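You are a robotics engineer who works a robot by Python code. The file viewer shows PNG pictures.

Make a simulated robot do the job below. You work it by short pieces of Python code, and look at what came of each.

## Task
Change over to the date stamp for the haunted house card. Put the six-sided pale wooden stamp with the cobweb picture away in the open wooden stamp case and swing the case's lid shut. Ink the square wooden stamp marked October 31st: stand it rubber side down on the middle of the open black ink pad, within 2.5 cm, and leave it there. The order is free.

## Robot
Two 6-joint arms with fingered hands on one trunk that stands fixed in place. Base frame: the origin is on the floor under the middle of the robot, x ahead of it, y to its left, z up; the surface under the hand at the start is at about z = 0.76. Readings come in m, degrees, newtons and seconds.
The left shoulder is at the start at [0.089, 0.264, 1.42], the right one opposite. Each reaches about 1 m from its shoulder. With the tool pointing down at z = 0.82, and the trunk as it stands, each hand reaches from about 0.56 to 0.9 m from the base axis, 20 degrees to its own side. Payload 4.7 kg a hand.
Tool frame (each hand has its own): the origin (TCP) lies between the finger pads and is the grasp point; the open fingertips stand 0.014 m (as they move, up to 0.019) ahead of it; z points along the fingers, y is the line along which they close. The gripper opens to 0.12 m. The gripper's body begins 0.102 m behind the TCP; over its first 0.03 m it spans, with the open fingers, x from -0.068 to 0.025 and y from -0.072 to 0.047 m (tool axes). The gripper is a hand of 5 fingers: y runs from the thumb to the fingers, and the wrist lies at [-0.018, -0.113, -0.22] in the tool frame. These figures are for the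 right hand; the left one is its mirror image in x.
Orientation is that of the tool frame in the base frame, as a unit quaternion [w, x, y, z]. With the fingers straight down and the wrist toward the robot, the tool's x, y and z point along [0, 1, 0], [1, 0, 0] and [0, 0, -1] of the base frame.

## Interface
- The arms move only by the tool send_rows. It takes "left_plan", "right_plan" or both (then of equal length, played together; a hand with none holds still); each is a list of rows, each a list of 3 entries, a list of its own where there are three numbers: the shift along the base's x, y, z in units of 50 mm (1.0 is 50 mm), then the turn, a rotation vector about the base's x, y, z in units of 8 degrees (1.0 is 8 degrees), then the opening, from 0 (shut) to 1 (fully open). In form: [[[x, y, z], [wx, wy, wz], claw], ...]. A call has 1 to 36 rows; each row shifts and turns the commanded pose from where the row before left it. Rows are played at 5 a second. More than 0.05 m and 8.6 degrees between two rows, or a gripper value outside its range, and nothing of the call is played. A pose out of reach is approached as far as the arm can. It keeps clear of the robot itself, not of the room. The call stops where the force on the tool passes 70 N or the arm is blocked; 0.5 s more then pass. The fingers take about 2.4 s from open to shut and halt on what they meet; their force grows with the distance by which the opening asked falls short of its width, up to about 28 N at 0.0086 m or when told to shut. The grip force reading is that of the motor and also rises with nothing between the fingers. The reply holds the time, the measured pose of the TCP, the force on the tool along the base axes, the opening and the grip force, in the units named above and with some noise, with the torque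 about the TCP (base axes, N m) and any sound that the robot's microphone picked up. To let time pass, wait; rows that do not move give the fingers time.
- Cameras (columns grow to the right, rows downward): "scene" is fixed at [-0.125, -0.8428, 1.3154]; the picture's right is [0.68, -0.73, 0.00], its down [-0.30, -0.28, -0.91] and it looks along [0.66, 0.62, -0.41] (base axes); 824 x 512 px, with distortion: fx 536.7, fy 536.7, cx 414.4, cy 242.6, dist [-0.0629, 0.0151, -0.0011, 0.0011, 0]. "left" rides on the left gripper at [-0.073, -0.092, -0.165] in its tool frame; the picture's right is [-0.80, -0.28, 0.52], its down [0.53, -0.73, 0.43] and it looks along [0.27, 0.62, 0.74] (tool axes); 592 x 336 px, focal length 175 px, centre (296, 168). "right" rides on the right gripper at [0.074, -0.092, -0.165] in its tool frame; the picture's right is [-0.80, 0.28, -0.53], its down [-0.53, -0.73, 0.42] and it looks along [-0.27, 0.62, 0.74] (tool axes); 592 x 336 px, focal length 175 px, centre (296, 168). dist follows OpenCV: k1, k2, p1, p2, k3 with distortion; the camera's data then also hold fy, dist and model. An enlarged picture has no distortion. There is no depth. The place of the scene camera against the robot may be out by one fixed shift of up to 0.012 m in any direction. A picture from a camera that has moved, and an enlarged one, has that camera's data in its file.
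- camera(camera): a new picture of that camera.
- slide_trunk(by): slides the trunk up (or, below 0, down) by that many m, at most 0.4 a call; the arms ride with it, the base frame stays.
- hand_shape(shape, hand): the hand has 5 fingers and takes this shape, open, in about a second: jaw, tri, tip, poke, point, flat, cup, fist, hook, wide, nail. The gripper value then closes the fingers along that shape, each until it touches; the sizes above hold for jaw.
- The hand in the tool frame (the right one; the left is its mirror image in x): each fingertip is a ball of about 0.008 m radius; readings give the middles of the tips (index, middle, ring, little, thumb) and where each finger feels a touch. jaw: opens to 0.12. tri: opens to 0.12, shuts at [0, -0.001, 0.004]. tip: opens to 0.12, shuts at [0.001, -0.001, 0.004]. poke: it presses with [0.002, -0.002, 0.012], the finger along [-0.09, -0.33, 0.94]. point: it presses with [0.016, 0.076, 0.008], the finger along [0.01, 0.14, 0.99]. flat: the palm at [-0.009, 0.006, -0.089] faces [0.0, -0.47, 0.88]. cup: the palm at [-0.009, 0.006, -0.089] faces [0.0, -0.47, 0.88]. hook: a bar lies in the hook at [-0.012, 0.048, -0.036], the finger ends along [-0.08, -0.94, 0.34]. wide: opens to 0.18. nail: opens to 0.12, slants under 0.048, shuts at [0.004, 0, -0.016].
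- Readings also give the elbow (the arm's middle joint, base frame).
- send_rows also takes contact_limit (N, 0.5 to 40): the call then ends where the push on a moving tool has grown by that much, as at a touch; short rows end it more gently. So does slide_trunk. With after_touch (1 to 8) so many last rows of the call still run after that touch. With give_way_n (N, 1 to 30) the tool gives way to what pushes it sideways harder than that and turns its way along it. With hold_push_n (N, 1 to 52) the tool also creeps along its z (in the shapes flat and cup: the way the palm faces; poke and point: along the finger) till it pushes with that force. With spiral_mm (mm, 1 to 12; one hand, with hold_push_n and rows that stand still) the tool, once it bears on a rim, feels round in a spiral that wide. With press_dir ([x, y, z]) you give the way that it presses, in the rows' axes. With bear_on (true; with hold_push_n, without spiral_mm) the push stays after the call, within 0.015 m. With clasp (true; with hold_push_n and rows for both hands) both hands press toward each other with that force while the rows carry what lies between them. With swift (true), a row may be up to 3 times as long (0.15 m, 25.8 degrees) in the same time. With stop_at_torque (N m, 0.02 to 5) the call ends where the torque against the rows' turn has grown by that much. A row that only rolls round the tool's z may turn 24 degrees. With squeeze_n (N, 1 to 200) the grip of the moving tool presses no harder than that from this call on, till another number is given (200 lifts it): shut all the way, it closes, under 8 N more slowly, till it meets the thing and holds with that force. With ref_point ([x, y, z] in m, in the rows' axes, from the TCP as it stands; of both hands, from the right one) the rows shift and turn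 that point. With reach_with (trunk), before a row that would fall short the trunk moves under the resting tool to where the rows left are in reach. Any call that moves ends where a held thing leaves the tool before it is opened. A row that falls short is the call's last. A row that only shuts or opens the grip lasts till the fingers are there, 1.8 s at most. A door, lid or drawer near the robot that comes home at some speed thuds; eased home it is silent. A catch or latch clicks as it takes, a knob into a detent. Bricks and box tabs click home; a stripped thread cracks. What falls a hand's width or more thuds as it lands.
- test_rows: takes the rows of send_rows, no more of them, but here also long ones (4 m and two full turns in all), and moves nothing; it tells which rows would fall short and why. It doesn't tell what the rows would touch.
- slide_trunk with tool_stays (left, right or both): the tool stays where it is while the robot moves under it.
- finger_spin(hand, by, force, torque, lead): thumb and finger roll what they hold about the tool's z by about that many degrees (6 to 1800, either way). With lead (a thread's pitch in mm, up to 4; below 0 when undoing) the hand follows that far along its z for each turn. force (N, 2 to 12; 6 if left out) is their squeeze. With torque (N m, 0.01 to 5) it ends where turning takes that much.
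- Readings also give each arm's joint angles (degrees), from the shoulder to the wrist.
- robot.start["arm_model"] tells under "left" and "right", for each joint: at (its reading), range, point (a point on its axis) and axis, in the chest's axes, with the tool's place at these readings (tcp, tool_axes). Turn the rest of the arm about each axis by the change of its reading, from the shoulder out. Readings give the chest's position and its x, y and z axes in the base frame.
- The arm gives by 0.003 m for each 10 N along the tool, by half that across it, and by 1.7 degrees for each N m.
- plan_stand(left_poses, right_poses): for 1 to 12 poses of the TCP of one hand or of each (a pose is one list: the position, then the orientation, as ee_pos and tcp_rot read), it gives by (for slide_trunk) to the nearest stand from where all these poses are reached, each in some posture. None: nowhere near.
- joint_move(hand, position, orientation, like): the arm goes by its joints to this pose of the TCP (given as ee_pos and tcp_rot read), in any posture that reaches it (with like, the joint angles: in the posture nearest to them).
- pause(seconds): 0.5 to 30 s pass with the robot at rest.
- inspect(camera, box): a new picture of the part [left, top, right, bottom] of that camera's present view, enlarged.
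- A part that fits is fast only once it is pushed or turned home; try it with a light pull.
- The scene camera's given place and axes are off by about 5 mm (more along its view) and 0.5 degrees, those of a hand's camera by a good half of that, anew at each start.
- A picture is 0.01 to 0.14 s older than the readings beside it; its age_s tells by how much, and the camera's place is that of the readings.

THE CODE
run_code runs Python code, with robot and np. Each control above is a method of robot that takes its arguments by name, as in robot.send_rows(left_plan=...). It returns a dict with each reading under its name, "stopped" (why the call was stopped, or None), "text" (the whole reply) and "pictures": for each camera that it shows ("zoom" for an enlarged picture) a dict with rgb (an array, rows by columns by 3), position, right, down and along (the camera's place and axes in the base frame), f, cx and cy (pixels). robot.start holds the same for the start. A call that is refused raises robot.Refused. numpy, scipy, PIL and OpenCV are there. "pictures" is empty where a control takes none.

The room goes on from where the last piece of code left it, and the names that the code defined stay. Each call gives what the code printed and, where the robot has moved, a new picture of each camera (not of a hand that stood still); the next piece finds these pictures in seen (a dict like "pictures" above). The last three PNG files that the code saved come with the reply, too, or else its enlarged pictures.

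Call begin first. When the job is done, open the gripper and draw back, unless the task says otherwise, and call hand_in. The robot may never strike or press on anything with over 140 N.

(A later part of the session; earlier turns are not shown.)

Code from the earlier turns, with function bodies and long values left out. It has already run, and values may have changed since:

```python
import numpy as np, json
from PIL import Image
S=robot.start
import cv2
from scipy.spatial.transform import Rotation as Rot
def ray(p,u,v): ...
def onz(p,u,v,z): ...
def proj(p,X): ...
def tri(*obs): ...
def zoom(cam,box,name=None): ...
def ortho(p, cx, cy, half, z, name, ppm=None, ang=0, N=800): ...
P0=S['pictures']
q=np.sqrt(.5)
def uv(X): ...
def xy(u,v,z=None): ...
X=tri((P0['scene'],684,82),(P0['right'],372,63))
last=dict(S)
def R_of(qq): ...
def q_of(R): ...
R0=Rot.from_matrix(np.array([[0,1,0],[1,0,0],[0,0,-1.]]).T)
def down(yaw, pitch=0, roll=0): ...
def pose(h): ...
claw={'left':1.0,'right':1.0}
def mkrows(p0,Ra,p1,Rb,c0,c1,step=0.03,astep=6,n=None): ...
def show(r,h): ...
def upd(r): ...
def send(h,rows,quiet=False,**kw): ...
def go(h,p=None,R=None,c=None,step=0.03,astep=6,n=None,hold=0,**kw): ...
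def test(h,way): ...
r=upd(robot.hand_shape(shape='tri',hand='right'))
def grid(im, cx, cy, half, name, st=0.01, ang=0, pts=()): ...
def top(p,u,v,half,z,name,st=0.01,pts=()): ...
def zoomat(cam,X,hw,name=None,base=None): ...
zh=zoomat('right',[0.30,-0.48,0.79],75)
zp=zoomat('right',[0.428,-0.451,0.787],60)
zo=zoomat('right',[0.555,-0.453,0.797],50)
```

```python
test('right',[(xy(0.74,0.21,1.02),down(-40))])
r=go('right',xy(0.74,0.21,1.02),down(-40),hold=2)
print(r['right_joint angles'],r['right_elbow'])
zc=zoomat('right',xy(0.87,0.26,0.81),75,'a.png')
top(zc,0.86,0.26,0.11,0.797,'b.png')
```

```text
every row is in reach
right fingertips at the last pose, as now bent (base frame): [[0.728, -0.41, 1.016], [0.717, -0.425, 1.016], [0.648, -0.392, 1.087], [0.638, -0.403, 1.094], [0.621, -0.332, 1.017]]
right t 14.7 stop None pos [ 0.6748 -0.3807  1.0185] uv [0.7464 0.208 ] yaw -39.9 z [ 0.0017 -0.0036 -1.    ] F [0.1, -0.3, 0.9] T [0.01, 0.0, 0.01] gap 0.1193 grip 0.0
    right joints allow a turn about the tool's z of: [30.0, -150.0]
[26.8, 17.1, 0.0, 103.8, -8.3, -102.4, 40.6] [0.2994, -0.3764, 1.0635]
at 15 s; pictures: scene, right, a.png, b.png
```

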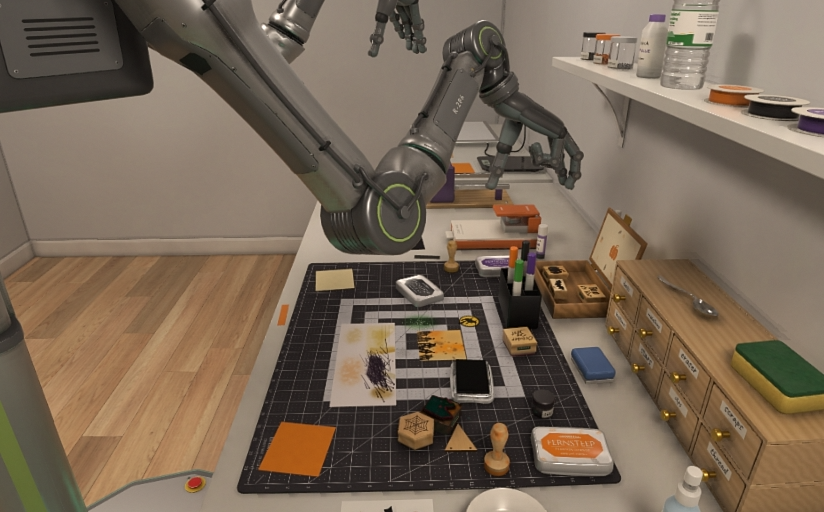

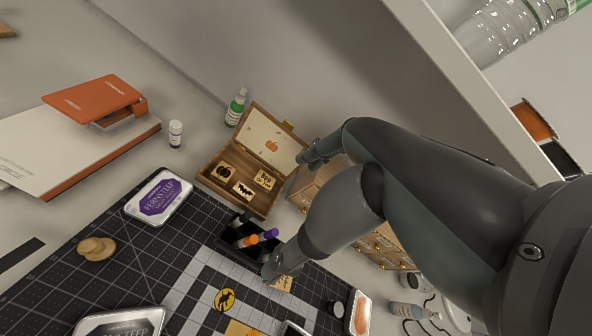

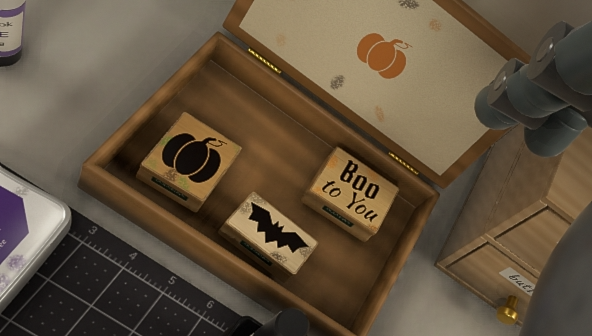

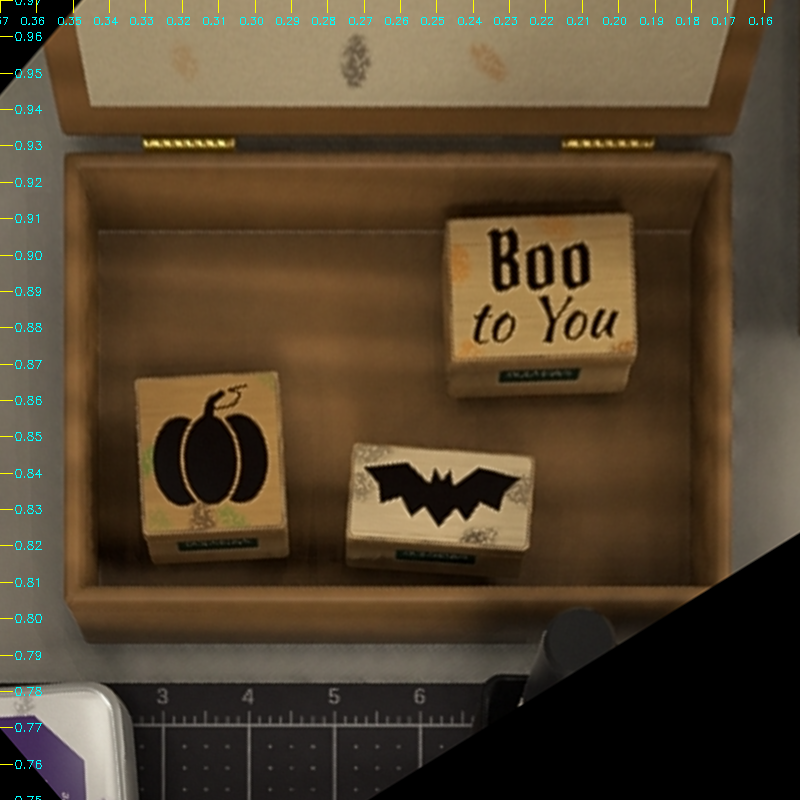

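```python
from scipy.optimize import least_squares
AM=S['arm_model']
def fk(h,qd,chest=None):
    m=AM[h]; pts=np.array(m['point'],float); ax=np.array(m['axis'],float); at=np.array(m['at'])
    R=np.eye(3);t=np.zeros(3);out=[]
    for i in range(7):
        out.append(R@pts[i]+t)
        if np.linalg.norm(ax[i])<0.5: continue
        Ri=Rot.from_rotvec(ax[i]/np.linalg.norm(ax[i])*np.radians(qd[i]-at[i])).as_matrix()
        t=R@(pts[i]-Ri@pts[i])+t; R=R@Ri
    tcp=R@np.array(m['tcp'])+t; Rt=R@np.array(m['tool_axes']).T
    C=np.array(last['chest axes']).T; c=np.array(last['chest position']) if chest is None else np.array(chest)
    return C@tcp+c, C@Rt, np.array(out)@C.T+c
print(fk('right',last['right_joint angles'])[0],last['right_ee_pos'],fk('right',last['right_joint angles'])[2][3],last['right_elbow'])
idx=[0,1,3,4,5,6]
def ik(h,p,R,cz=None,q0=None):
    ch=np.array(last['chest position'],float)
    if cz is not None: ch[2]=cz
    q0=np.array(last[h+'_joint angles'] if q0 is None else q0,float); rg=np.array(AM[h]['range'])[idx]
    def f(x):
        qq=np.zeros(7);qq[idx]=x;t,Rt,_=fk(h,qq,ch)
        return np.r_[(t-p)*1000,(Rot.from_matrix(Rt)*R.inv()).as_rotvec(degrees=True)*3]
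    s=least_squares(f,np.clip(q0[idx],rg[:,0]+.1,rg[:,1]-.1),bounds=(rg[:,0],rg[:,1]))
    qq=np.zeros(7);qq[idx]=s.x
    return qq,float(np.linalg.norm(s.fun)),fk(h,qq,ch)[2]
def dk(th,pitch=0,roll=0): return down(th-45,pitch,roll)
print('lean check z axis',uv(dk(60,0,-30).as_matrix()[:,2]))
def rep(name,h,p,R,czs=(1.41,1.31,1.21,1.11),q0=None):
    for cz in czs:
        qq,e,J=ik(h,p,R,cz,q0)
        print(name,cz,'err %.1f'%e,np.round(qq),'elbow',np.round(uv(J[3]),3),'wrist',np.round(uv(J[5]),3))
rep('case',"right",xy(0.897,0.297,0.79),dk(60,0,-30))
rep('case-hi',"right",xy(0.87,0.297,0.95),dk(60,0,-30))
rep('hex113',"right",xy(0.534,-0.13,0.79),dk(113.5,0,-30),q0=[-18.4, 63.9, 0.0, 138.2, 36.8, -66.6, 40.7])
rep('hex-6',"right",xy(0.534,-0.13,0.79),dk(-6.5,0,0),q0=[-18.4, 63.9, 0.0, 138.2, 36.8, -66.6, 40.7])
rep('hex-6r',"right",xy(0.534,-0.13,0.79),dk(-6.5,0,-30),q0=[-18.4, 63.9, 0.0, 138.2, 36.8, -66.6, 40.7])
rep('oct',"right",xy(0.715,0.075,0.79),dk(7,0,0))
rep('pad',"right",xy(0.623,-0.016,0.81),dk(-5,0,0))
```

```text
[ 0.6716 -0.3774  1.0213] [0.6748, -0.3807, 1.0185] [ 0.3032 -0.3723  1.0618] [0.2994, -0.3764, 1.0635]
lean check z axis [ 0.433 -0.25  -0.866]
case 1.41 err 4.5 [ 50.  15.   0.  10. -11. -16.  -8.] elbow [0.535 0.084 1.177] wrist [0.754 0.242 0.991]
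case 1.31 err 0.0 [ 40.  17.   0.  50.  -1. -47. -18.] elbow [0.521 0.022 1.021] wrist [0.758 0.246 0.99 ]
case 1.21 err 0.0 [ 40.  20.   0.  66.   2. -63. -19.] elbow [0.538 0.011 0.932] wrist [0.758 0.246 0.99 ]
case 1.11 err 0.0 [ 45.  23.   0.  74.   5. -76. -20.] elbow [0.564 0.015 0.863] wrist [0.758 0.246 0.99 ]
case-hi 1.41 err 0.0 [ 37.  17.   0.  67.  -1. -61. -18.] elbow [0.512 0.006 1.106] wrist [0.731 0.246 1.15 ]
case-hi 1.31 err 0.0 [ 40.  20.   0.  77.   2. -74. -19.] elbow [0.538 0.009 1.032] wrist [0.731 0.246 1.15 ]
case-hi 1.21 err 0.0 [ 46.  24.   0.  83.   6. -86. -19.] elbow [0.57  0.021 0.975] wrist [0.731 0.246 1.15 ]
case-hi 1.11 err 0.0 [ 55.  27.   0.  84.   9. -95. -20.] elbow [0.601 0.038 0.934] wrist [0.731 0.246 1.15 ]
hex113 1.41 err 0.0 [ -34.   39.    0.  105.   82.  -37. -108.] elbow [ 0.268 -0.464  1.132] wrist [ 0.492 -0.272  0.99 ]
hex113 1.31 err 0.0 [-40.  53.   0. 120.  76. -31. -88.] elbow [ 0.312 -0.515  1.116] wrist [ 0.493 -0.272  0.99 ]
hex113 1.21 err 0.0 [-50.  76.   0. 133.  61. -14. -55.] elbow [ 0.404 -0.532  1.168] wrist [ 0.493 -0.272  0.99 ]
hex113 1.11 err 38.3 [-66. 106.   0. 144. -50. -29.  65.] elbow [ 0.518 -0.442  1.217] wrist [ 0.461 -0.251  0.957]
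hex-6 1.41 err 0.0 [-30.  18.   0. 119. -13. -67.  58.] elbow [ 0.182 -0.358  1.046] wrist [ 0.419 -0.135  1.01 ]
hex-6 1.31 err 0.0 [-30.  26.   0. 136.  -7. -84.  60.] elbow [ 0.225 -0.395  0.967] wrist [ 0.419 -0.135  1.01 ]
hex-6 1.21 err 30.2 [-25.  46.   0. 144.  13. -98.  75.] elbow [ 0.356 -0.447  0.939] wrist [ 0.457 -0.141  1.001]
hex-6 1.11 err 58.5 [-58. 144.   0. 144.  25. -47. 162.] elbow [ 0.597 -0.192  1.324] wrist [ 0.512 -0.121  1.015]
hex-6r 1.41 err 0.0 [-19.   5.   0. 112. -40. -87.  37.] elbow [ 0.185 -0.238  0.997] wrist [ 0.432 -0.023  0.99 ]
hex-6r 1.31 err 0.0 [ -17.    8.    0.  129.  -39. -102.   27.] elbow [ 0.209 -0.244  0.897] wrist [ 0.432 -0.023  0.99 ]
hex-6r 1.21 err 10.4 [ -12.   10.    0.  143.  -43. -115.   15.] elbow [ 0.247 -0.229  0.792] wrist [ 0.418 -0.021  0.98 ]
hex-6r 1.11 err 78.6 [  -7.   73.    0.  144.   55. -115.   85.] elbow [ 0.526 -0.427  0.984] wrist [ 0.532 -0.102  1.027]
oct 1.41 err 0.0 [  3.  18.   0.  93.  -6. -68.  44.] elbow [ 0.373 -0.189  1.008] wrist [0.605 0.043 1.01 ]
oct 1.31 err 0.0 [  5.  23.   0. 107.  -1. -84.  43.] elbow [ 0.407 -0.203  0.922] wrist [0.605 0.043 1.01 ]
oct 1.21 err 0.0 [  10.   30.    0.  118.    5. -100.   46.] elbow [ 0.464 -0.207  0.853] wrist [0.605 0.043 1.01 ]
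oct 1.11 err 0.0 [  18.   38.    0.  125.   16. -114.   51.] elbow [ 0.534 -0.203  0.806] wrist [0.605 0.043 1.01 ]
pad 1.41 err 0.0 [-11.  16.   0. 112. -13. -78.  53.] elbow [ 0.282 -0.26   1.003] wrist [ 0.508 -0.024  1.03 ]
pad 1.31 err 0.0 [ -8.  22.   0. 126.  -7. -95.  53.] elbow [ 0.331 -0.274  0.916] wrist [ 0.508 -0.024  1.03 ]
pad 1.21 err 0.0 [  -1.   32.    0.  138.    2. -114.   58.] elbow [ 0.416 -0.28   0.849] wrist [ 0.508 -0.024  1.03 ]
pad 1.11 err 21.3 [   5.   57.    0.  144.   34. -115.   83.] elbow [ 0.534 -0.345  0.881] wrist [ 0.528 -0.054  1.031]
at 15 s; pictures: none, as the robot has not moved
```

```python
def goto(h,p,R=None,tol=0.0012,**kw):
    r=go(h,p,R,quiet=True,**kw)
    if not r['stopped'] and np.linalg.norm(pose(h)[0]-p)>tol:
        r=go(h,p,R,quiet=True,hold=1,**{k:v for k,v in kw.items() if k in('contact_limit',)})
    if not r['stopped']: show(r,h)
    return r
def grip(h,c,n=1,**kw): return send(h,[[[0,0,0],[0,0,0],c]]*n,**kw)
grip('right',0.6,quiet=True)
goto('right',xy(0.7155,0.0745,1.0),dk(7))
goto('right',xy(0.7155,0.0745,0.85),dk(7),step=0.02,hold=2)
zo2=zoomat('right',xy(0.7155,0.0745,0.81),75,'a.png')
top(zo2,0.713,0.08,0.06,0.797,'b.png')
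zp2=zoomat('right',xy(0.623,-0.016,0.787),75)
zoomat('scene',xy(0.7155,0.0745,0.83),90,'c.png')
```

```text
right t 18.6 stop None pos [ 0.56   -0.4534  0.999 ] uv [0.7166 0.0754] yaw -38.2 z [-0.0036 -0.0017 -1.    ] F [0.7, 0.6, 0.7] T [0.0, 0.01, 0.0] gap 0.0726 grip 0.0
    right joints allow a turn about the tool's z of: [20.0, -140.0]
right t 21.5 stop None pos [ 0.56   -0.4542  0.8494] uv [0.7171 0.0748] yaw -37.9 z [ 0.0027 -0.0009 -1.    ] F [-0.3, -0.4, 0.2] T [0.0, 0.01, 0.04] gap 0.0726 grip 0.1
    right joints allow a turn about the tool's z of: [70.0, -170.0]
at 21 s; pictures: scene, right, a.png, b.png, c.png
```

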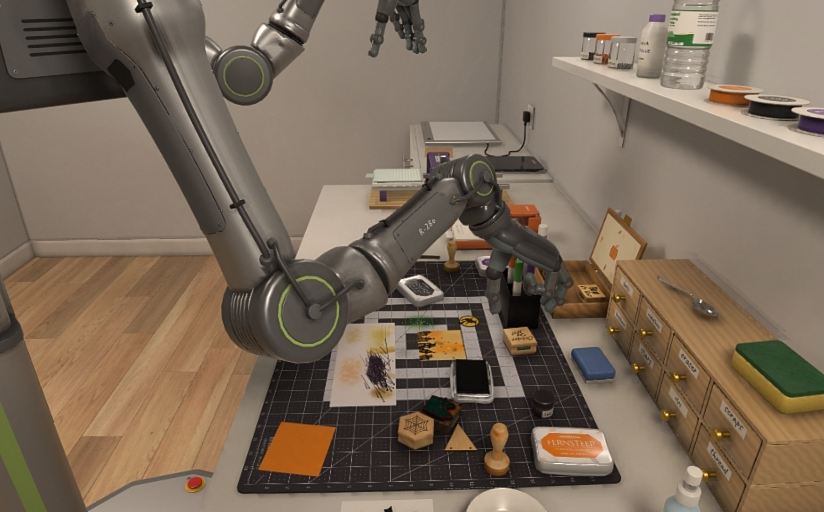

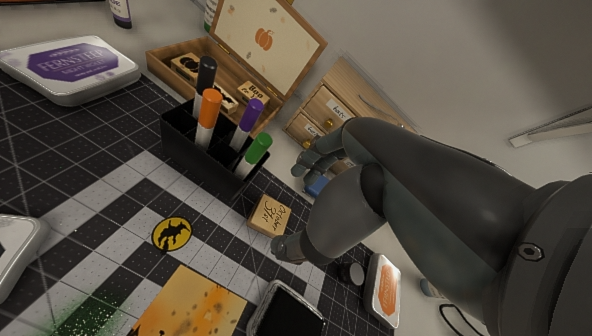

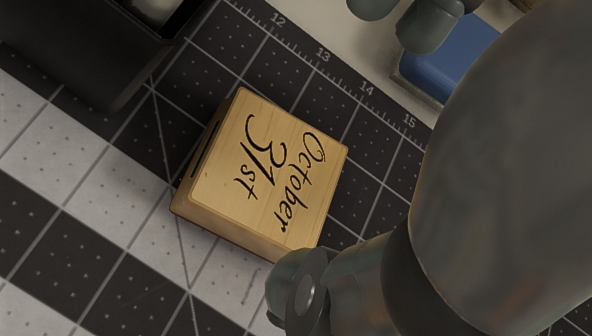

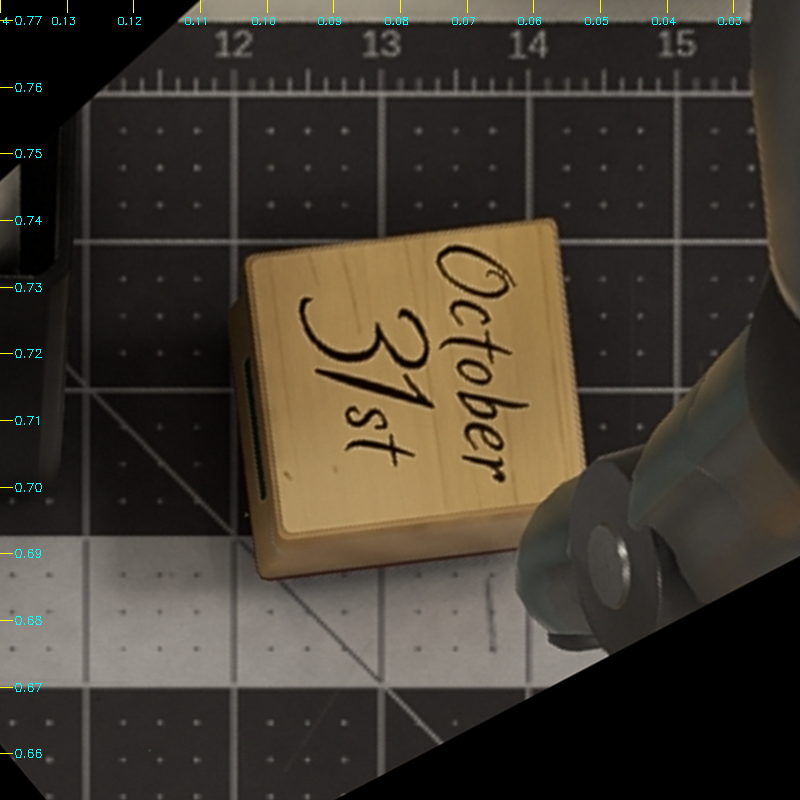

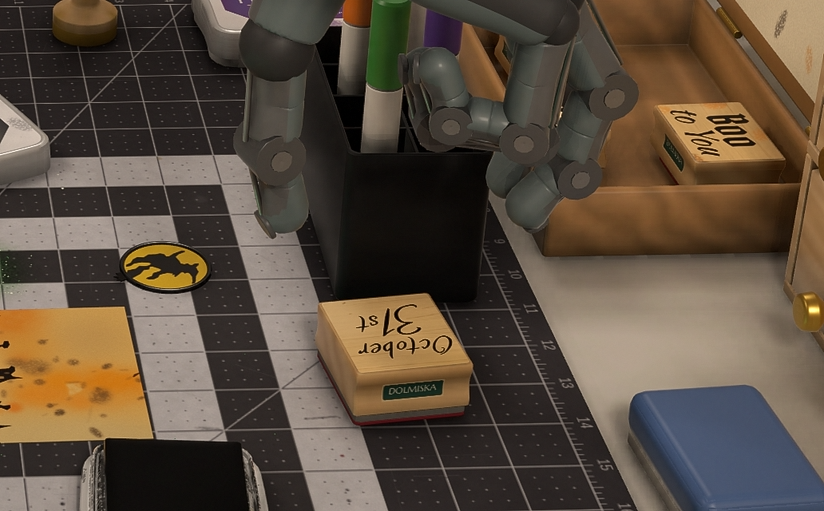

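```python
goto('right',xy(0.718,0.076,0.81),dk(7),step=0.015)
goto('right',xy(0.718,0.076,0.786),dk(7),step=0.008,contact_limit=4)
zoomat('scene',xy(0.7155,0.0745,0.80),70,'a.png')
r=grip('right',0.0,n=2,squeeze_n=10)
print(r['right_fingertips'])
zoomat('scene',xy(0.7155,0.0745,0.80),70,'b.png')
zoomat('right',xy(0.7155,0.0745,0.79),75,'c.png')
```

```text
right t 23.1 stop None pos [ 0.5602 -0.4538  0.8108] uv [0.717  0.0752] yaw -37.9 z [ 0.0027  0.0036 -1.    ] F [0.5, 0.0, 0.3] T [-0.01, 0.03, -0.01] gap 0.0726 grip 0.0
    right joints allow a turn about the tool's z of: [90.0, -200.0]
right t 25.1 stop None pos [ 0.5611 -0.4524  0.7858] uv [0.7167 0.0769] yaw -38.0 z [ 0.0035 -0.0027 -1.    ] F [0.4, -0.3, 0.2] T [0.01, 0.0, 0.01] gap 0.0726 grip 0.0
    right joints allow a turn about the tool's z of: [140.0, -200.0]
right t 27.5 stop None pos [ 0.5613 -0.4525  0.7857] uv [0.7169 0.0769] yaw -38.0 z [ 0.0035 -0.0027 -1.    ] F [-0.2, -0.5, 0.5] T [0.01, 0.0, 0.02] gap 0.0387 grip 9.8
    right joints allow a turn about the tool's z of: [140.0, -200.0]
    right_touch [[0.0101, 0.0197, 0.0049], [-0.0098, 0.0195, 0.0049], None, None, [-0.0002, -0.025, 0.004]]
[[0.0105, 0.0257, 0.0048], [-0.0105, 0.026, 0.0042], [-0.029, -0.0082, -0.0749], [-0.043, -0.0079, -0.0821], [-0.0005, -0.0321, 0.0037]]
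at 28 s; pictures: scene, right, a.png, b.png, c.png
```

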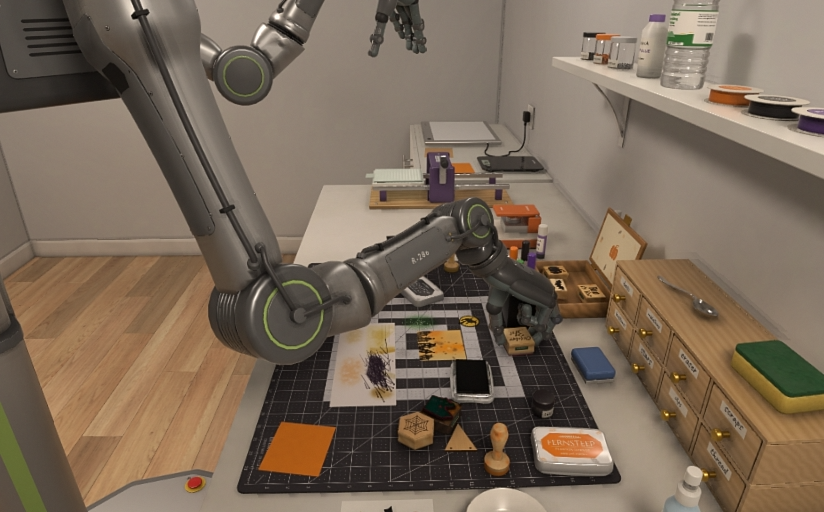

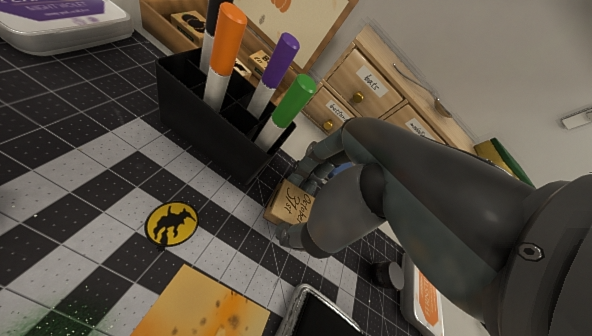

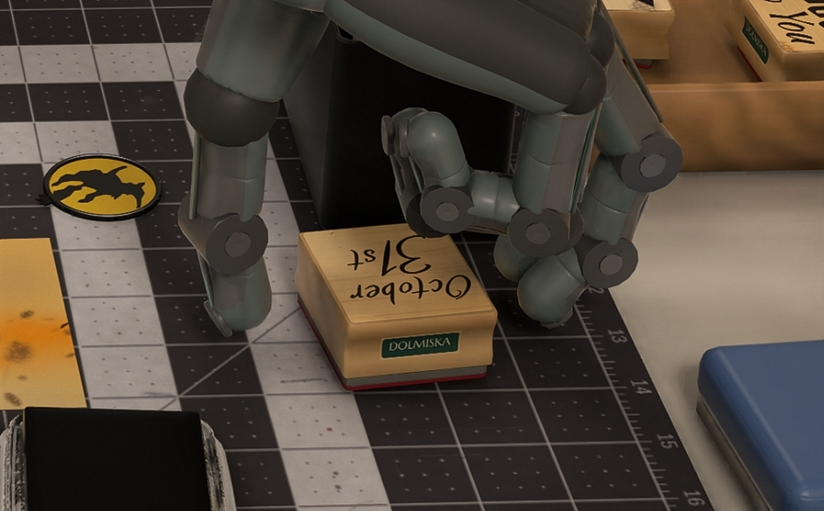

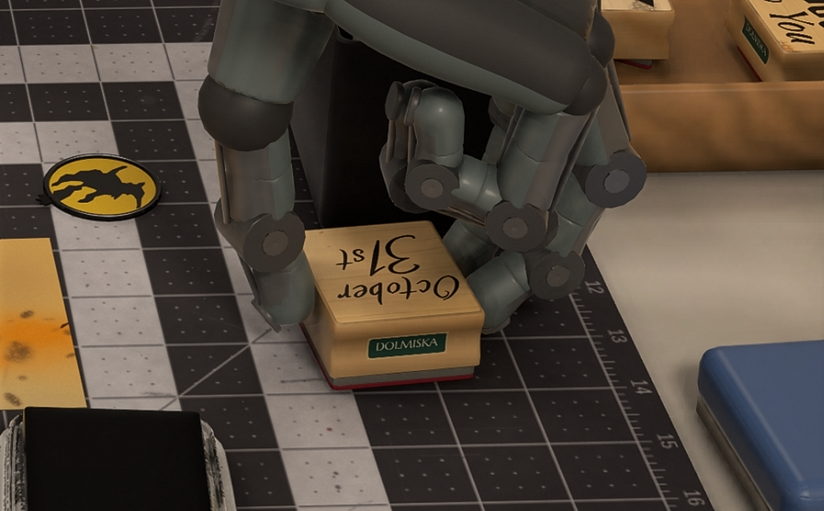

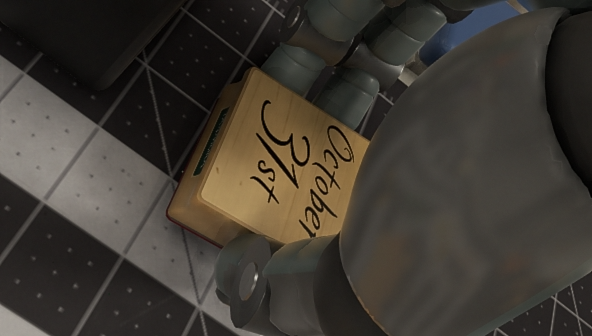

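```python
go('right',xy(0.715,0.075,0.85),step=0.012)
goto('right',xy(0.6274,-0.0157,0.85),dk(-5),step=0.02)
goto('right',xy(0.6274,-0.0157,0.825),dk(-5),step=0.01,hold=2)
zp3=zoomat('right',xy(0.623,-0.016,0.80),75,'a.png')
zoomat('scene',xy(0.623,-0.016,0.81),70,'b.png')
top(zp3,0.62,-0.017,0.08,0.783,'c.png',pts=[(0.6244,-0.0154)])
```

```text
right t 29.2 stop None pos [ 0.5594 -0.4548  0.8485] uv [0.7171 0.074 ] yaw -38.2 z [ 0.0053 -0.0018 -1.    ] F [-0.1, 0.7, -1.1] T [0.02, 0.01, 0.02] gap 0.0385 grip 9.9
    right joints allow a turn about the tool's z of: [70.0, -170.0]
    right_touch [[0.0099, 0.0201, 0.005], [-0.0098, 0.0197, 0.0051], None, None, [-0.0003, -0.0247, 0.0043]]
right t 31.9 stop None pos [ 0.4328 -0.4561  0.8519] uv [ 0.6285 -0.0165] yaw -50.1 z [ 0.0005  0.0044 -1.    ] F [0.0, 0.3, 0.3] T [-0.01, -0.01, 0.01] gap 0.0385 grip 10.3
    right joints allow a turn about the tool's z of: [50.0, -170.0]
    right_touch [[0.0099, 0.0189, 0.0053], [-0.0097, 0.0196, 0.0054], None, None, [0.0, -0.0253, 0.0038]]
right t 33.9 stop None pos [ 0.4328 -0.4548  0.8267] uv [ 0.6276 -0.0156] yaw -50.2 z [ 0.0038  0.0014 -1.    ] F [0.1, -0.2, -0.2] T [0.0, -0.03, -0.03] gap 0.0365 grip 9.6
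    right joints allow a turn about the tool's z of: [50.0, -180.0]
    right_touch [[0.0117, 0.0197, 0.0044], [-0.0094, 0.0204, 0.0053], None, None, [0.0008, -0.0255, 0.0037]]
at 34 s; pictures: scene, right, a.png, b.png, c.png
```

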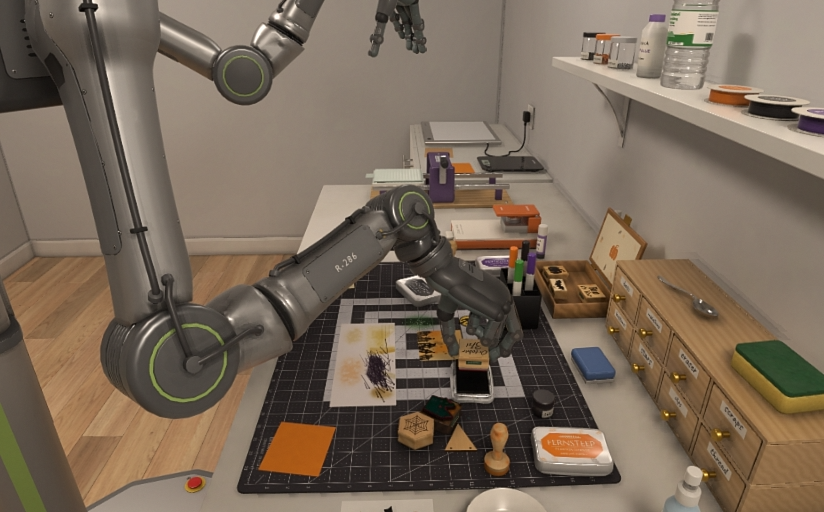

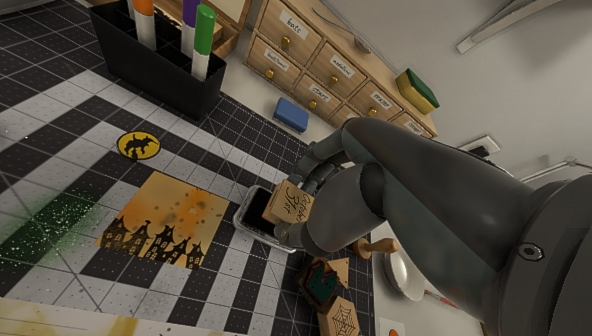

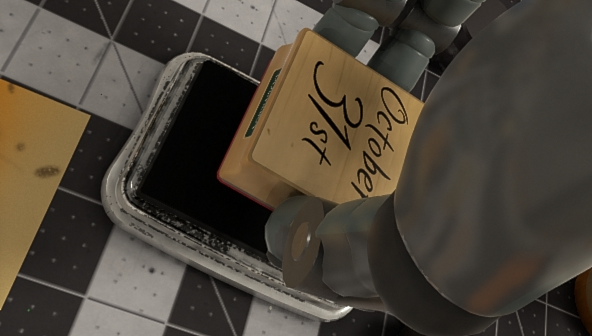

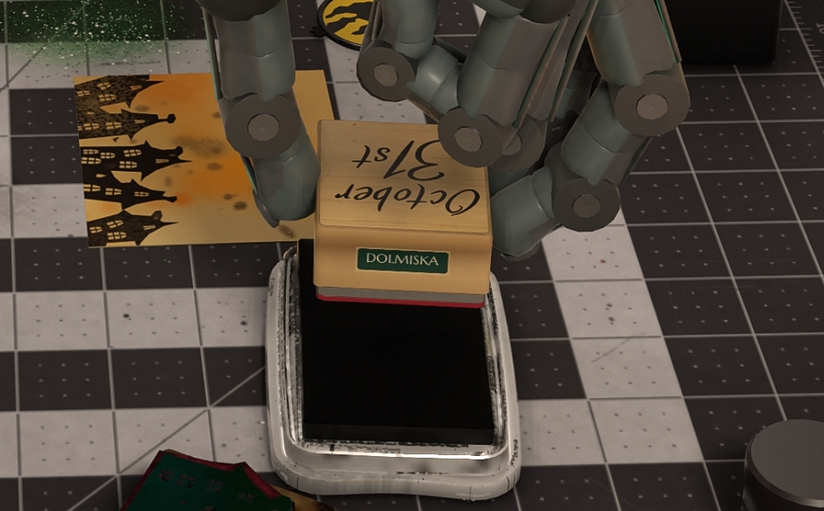

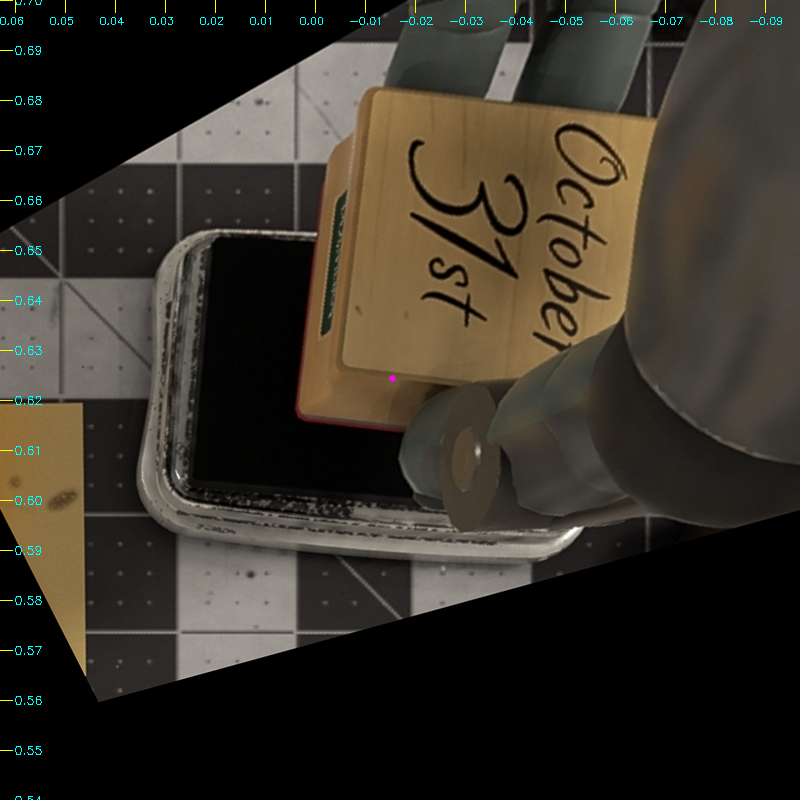

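```python
r=go('right',xy(0.627,-0.0157,0.798),dk(-5),step=0.002,contact_limit=3)
r=upd(robot.pause(seconds=0.6)); show(r,'right'); print(r['right_mean force'])
zoomat('scene',xy(0.623,-0.016,0.80),60,'b.png')
zoomat('right',xy(0.623,-0.016,0.79),75,'a.png')
```

```text
right t 37.3 stop stopped in row 15 (right hand): the force on the tool changed by as much as was asked; the commanded pose now lies on the row's line, as far along as the tool got pos [ 0.4336 -0.4551  0.803 ] uv [ 0.6284 -0.0152] yaw -49.9 z [-0.0019 -0.0007 -1.    ] F [0.4, -0.3, 1.1] T [0.0, -0.01, -0.02] gap 0.0364 grip 10.4
    right joints allow a turn about the tool's z of: [60.0, -180.0] | stopped in row 15 (right hand): the force on the tool changed by as much as was asked; the commanded pose now lies on the row's line, as far along as the tool got
    right_touch [[0.011, 0.02, 0.0052], [-0.0097, 0.0207, 0.0054], None, None, [0.0011, -0.0252, 0.0042]]
right t 37.9 stop None pos [ 0.4335 -0.4543  0.8017] uv [ 0.6278 -0.0147] yaw -49.9 z [-0.0019 -0.0007 -1.    ] F [0.4, 0.2, 0.7] T [-0.02, 0.04, 0.01] gap 0.0364 grip 9.7
    right_touch [[0.011, 0.0203, 0.005], [-0.0103, 0.0205, 0.0048], None, None, [0.0012, -0.0249, 0.0035]]
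[0.34, -0.05, 0.96]
at 38 s; pictures: scene, right, b.png, a.png
```

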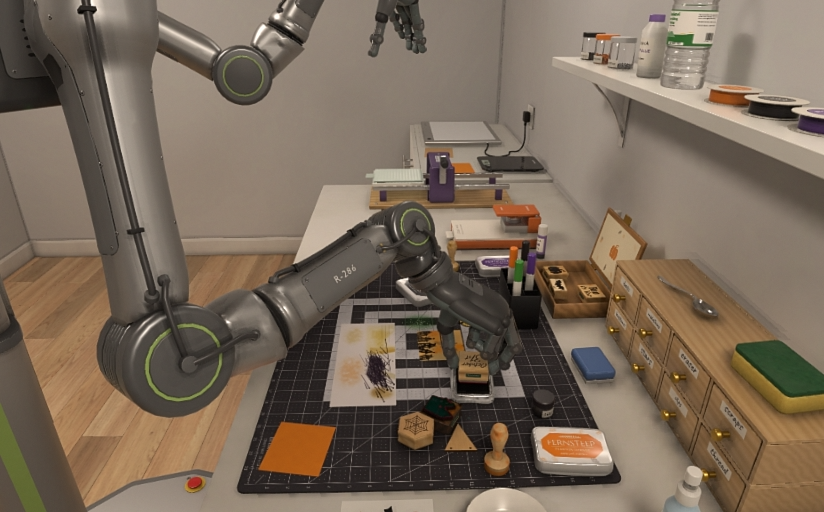

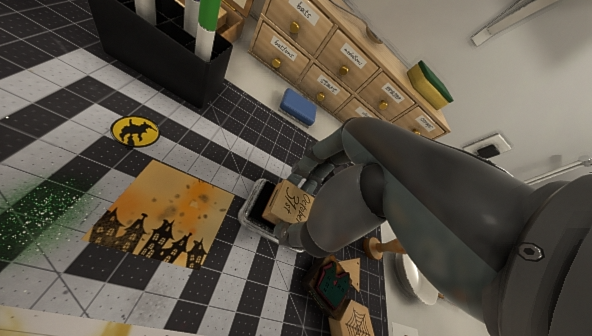

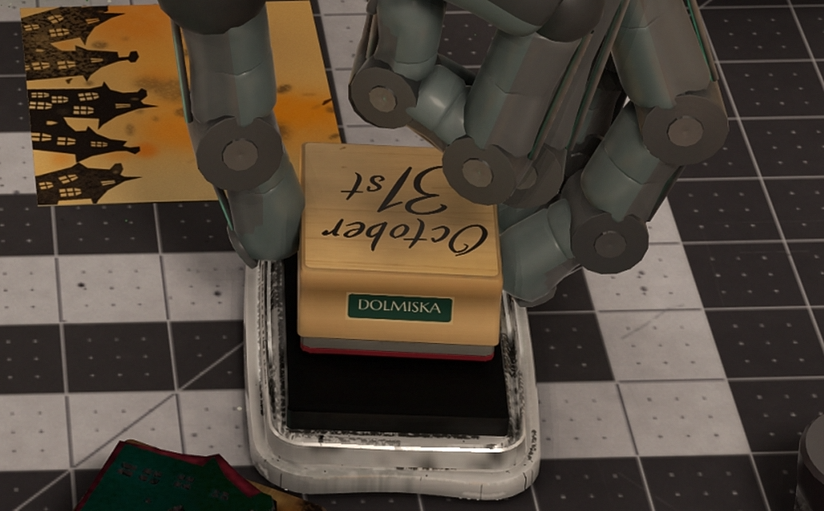

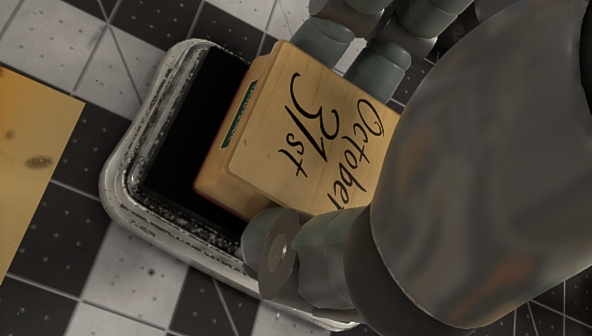

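```python
grip('right',0.42,n=2,quiet=True)
grip('right',0.6,n=2)
go('right',xy(0.627,-0.0157,0.90),dk(-5),step=0.015)
zq=zoomat('right',xy(0.623,-0.016,0.79),70)
top(zq,0.62,-0.017,0.08,0.809,'a.png',pts=[(0.6244,-0.0154)])
zoomat('scene',xy(0.623,-0.016,0.80),60,'b.png')
r=upd(robot.hand_shape(shape='tip',hand='right')); claw['right']=1.0
r=grip('right',0.45,n=2); print(r['right_fingertips'])
zt=zoomat('scene',pose('right')[0]+[0,0,0.04],90,'c.png'); tip_pose=pose('right'); tip_ft=r['right_fingertips']
```

```text
right t 40.7 stop None pos [ 0.4337 -0.4544  0.8015] uv [ 0.628  -0.0146] yaw -49.9 z [-0.0019 -0.0007 -1.    ] F [0.2, 0.3, 0.2] T [-0.01, 0.0, 0.0] gap 0.0696 grip 0.0
    right joints allow a turn about the tool's z of: [60.0, -180.0]
right t 42.6 stop None pos [ 0.4304 -0.4569  0.9017] uv [ 0.6274 -0.0187] yaw -50.0 z [-0.0012 -0.0026 -1.    ] F [-1.0, -0.4, -0.2] T [0.01, 0.03, 0.0] gap 0.0697 grip 0.2
    right joints allow a turn about the tool's z of: [30.0, -170.0]
right t 45.2 stop None pos [ 0.4306 -0.457   0.9015] uv [ 0.6276 -0.0187] yaw -49.8 z [ 0.  0. -1.] F [-0.1, -0.2, 0.1] T [-0.01, -0.04, -0.01] gap 0.0535 grip 0.0
    right joints allow a turn about the tool's z of: [30.0, -170.0]
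[[-0.0001, 0.0345, 0.005], [-0.0098, -0.0038, -0.0559], [-0.0297, -0.0089, -0.0648], [-0.0428, -0.0111, -0.0732], [0.0003, -0.0366, 0.0043]]
at 45 s; pictures: scene, right, a.png, b.png, c.png
```

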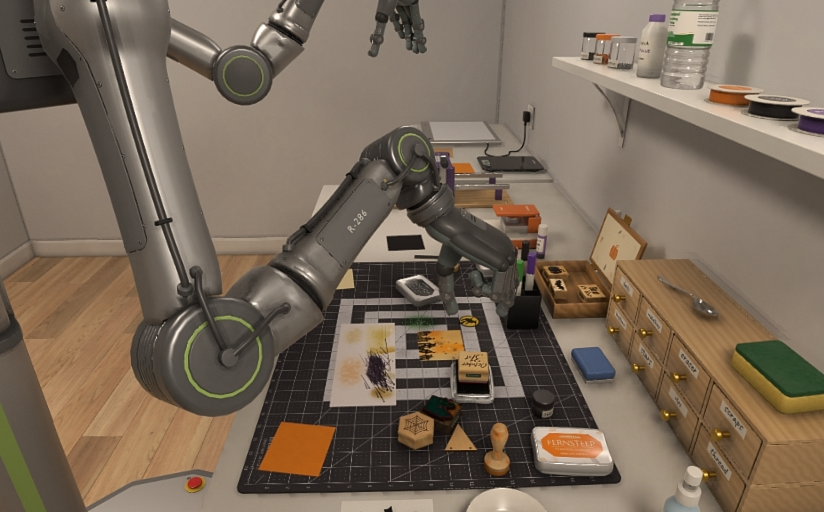

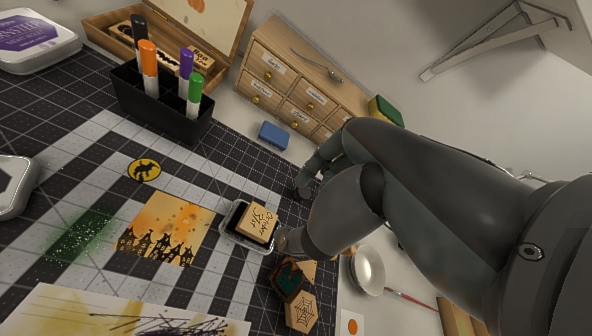

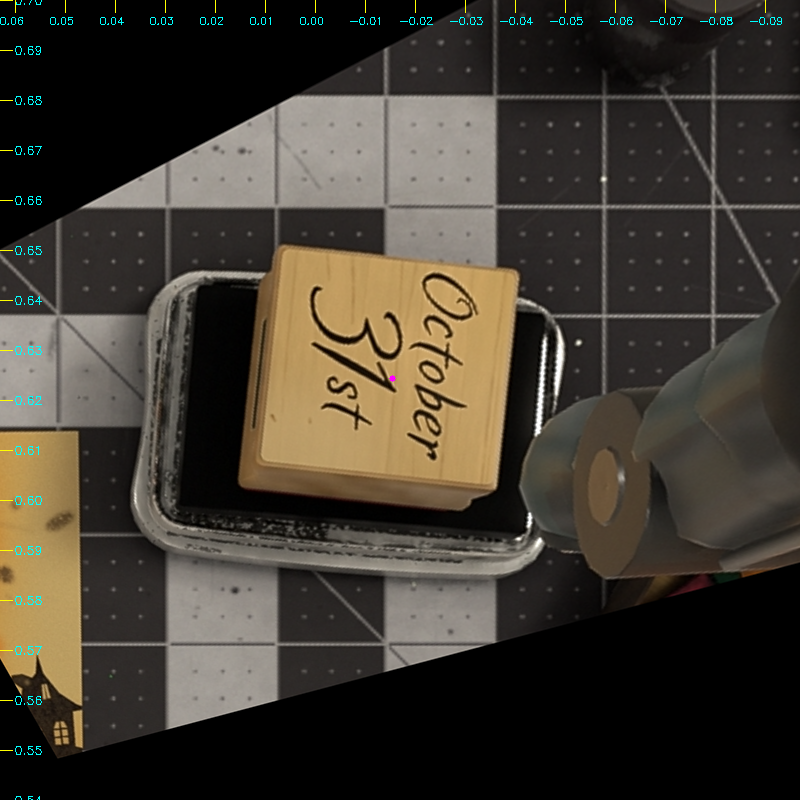

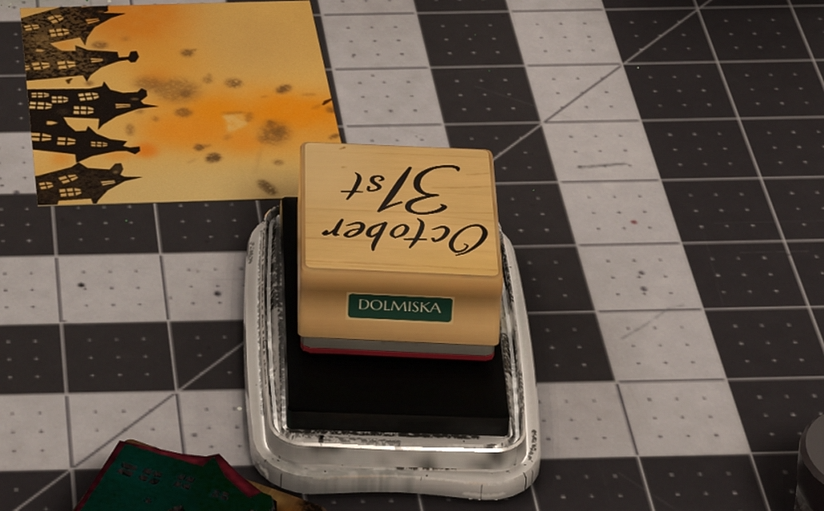

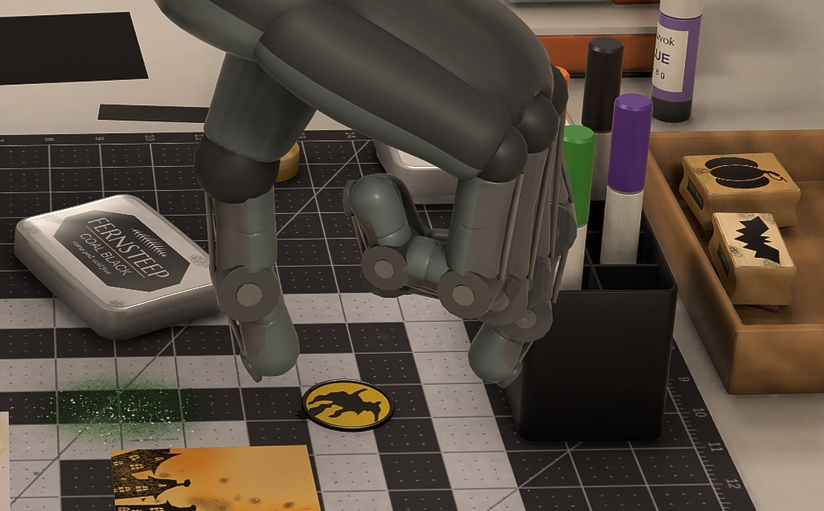

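```python
Rh=dk(113.5,0,-30)
way=[(xy(0.60,-0.05,0.93),dk(30,0,-10)),(xy(0.55,-0.11,0.93),dk(80,0,-25)),(xy(0.534,-0.13,0.90),Rh),(xy(0.534,-0.13,0.785),Rh)]
t=test('right',way)
qq=None
for p,R in way:
    qq,e,J=ik('right',p,R,None,qq);print(round(e,1),np.round(qq),'elbow',uv(J[3]),J[3],'wrist',uv(J[5]))
```

```text
every row is in reach
right fingertips at the last pose, as now bent (base frame): [[0.303, -0.436, 0.781], [0.268, -0.464, 0.839], [0.278, -0.473, 0.857], [0.285, -0.478, 0.87], [0.276, -0.503, 0.781]]
0.0 [-16.  33.   0. 133.   8. -84.  27.] elbow [ 0.3367 -0.3626  1.0581] [-0.0183 -0.4945  1.0581] wrist [ 0.4915 -0.0889  1.1501]
0.0 [-37.  48.   0. 134.  26. -46. -16.] elbow [ 0.3034 -0.4963  1.1779] [-0.1364 -0.5655  1.1779] wrist [ 0.4546 -0.2084  1.1373]
0.0 [-41.  54.   0. 122.  75. -31. -85.] elbow [ 0.319  -0.5202  1.2248] [-0.1422 -0.5934  1.2248] wrist [ 0.4925 -0.2719  1.0998]
0.0 [ -34.   38.    0.  104.   81.  -37. -108.] elbow [ 0.2663 -0.4621  1.1263] [-0.1384 -0.5151  1.1263] wrist [ 0.4925 -0.2719  0.9847]
at 45 s; pictures: scene
```

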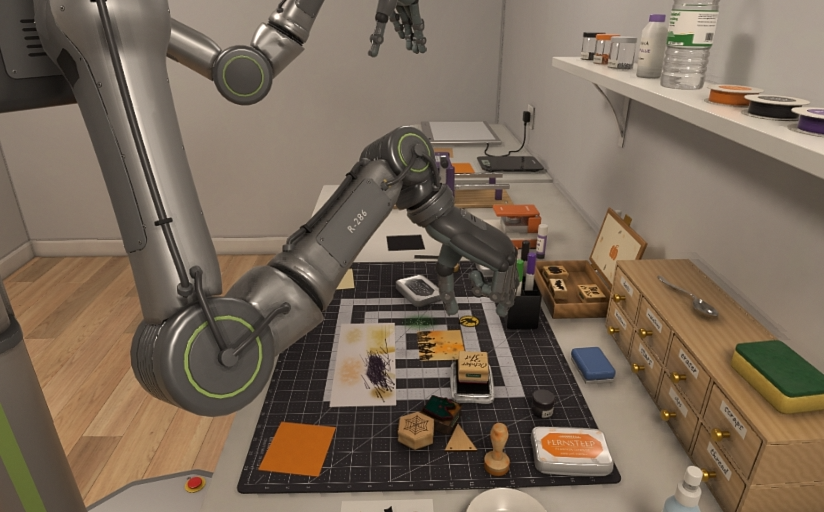

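```python
for p,R in way[:2]:
    r=go('right',p,R,astep=4,quiet=True)
    assert not r['stopped']
r=goto('right',xy(0.534,-0.13,0.87),Rh,astep=3,step=0.015,hold=2)
print(r['right_joint angles'])
zh2=zoomat('right',xy(0.534,-0.125,0.79),70,'a.png')
top(zh2,0.545,-0.125,0.06,0.790,'b.png')
top(zh,0.545,-0.125,0.06,0.790,'c.png')
```

```text
right t 54.0 stop None pos [ 0.2863 -0.4699  0.8698] uv [ 0.5347 -0.1298] yaw 68.8 z [ 0.4695 -0.1785 -0.8647] F [0.4, 0.5, -0.2] T [-0.03, -0.04, 0.0] gap 0.0535 grip 0.0
    right joints allow a turn about the tool's z of: [40.0, -100.0]
[-39.3, 49.1, 0.0, 118.2, 76.7, -32.9, -91.7]
at 54 s; pictures: scene, right, a.png, b.png, c.png
```

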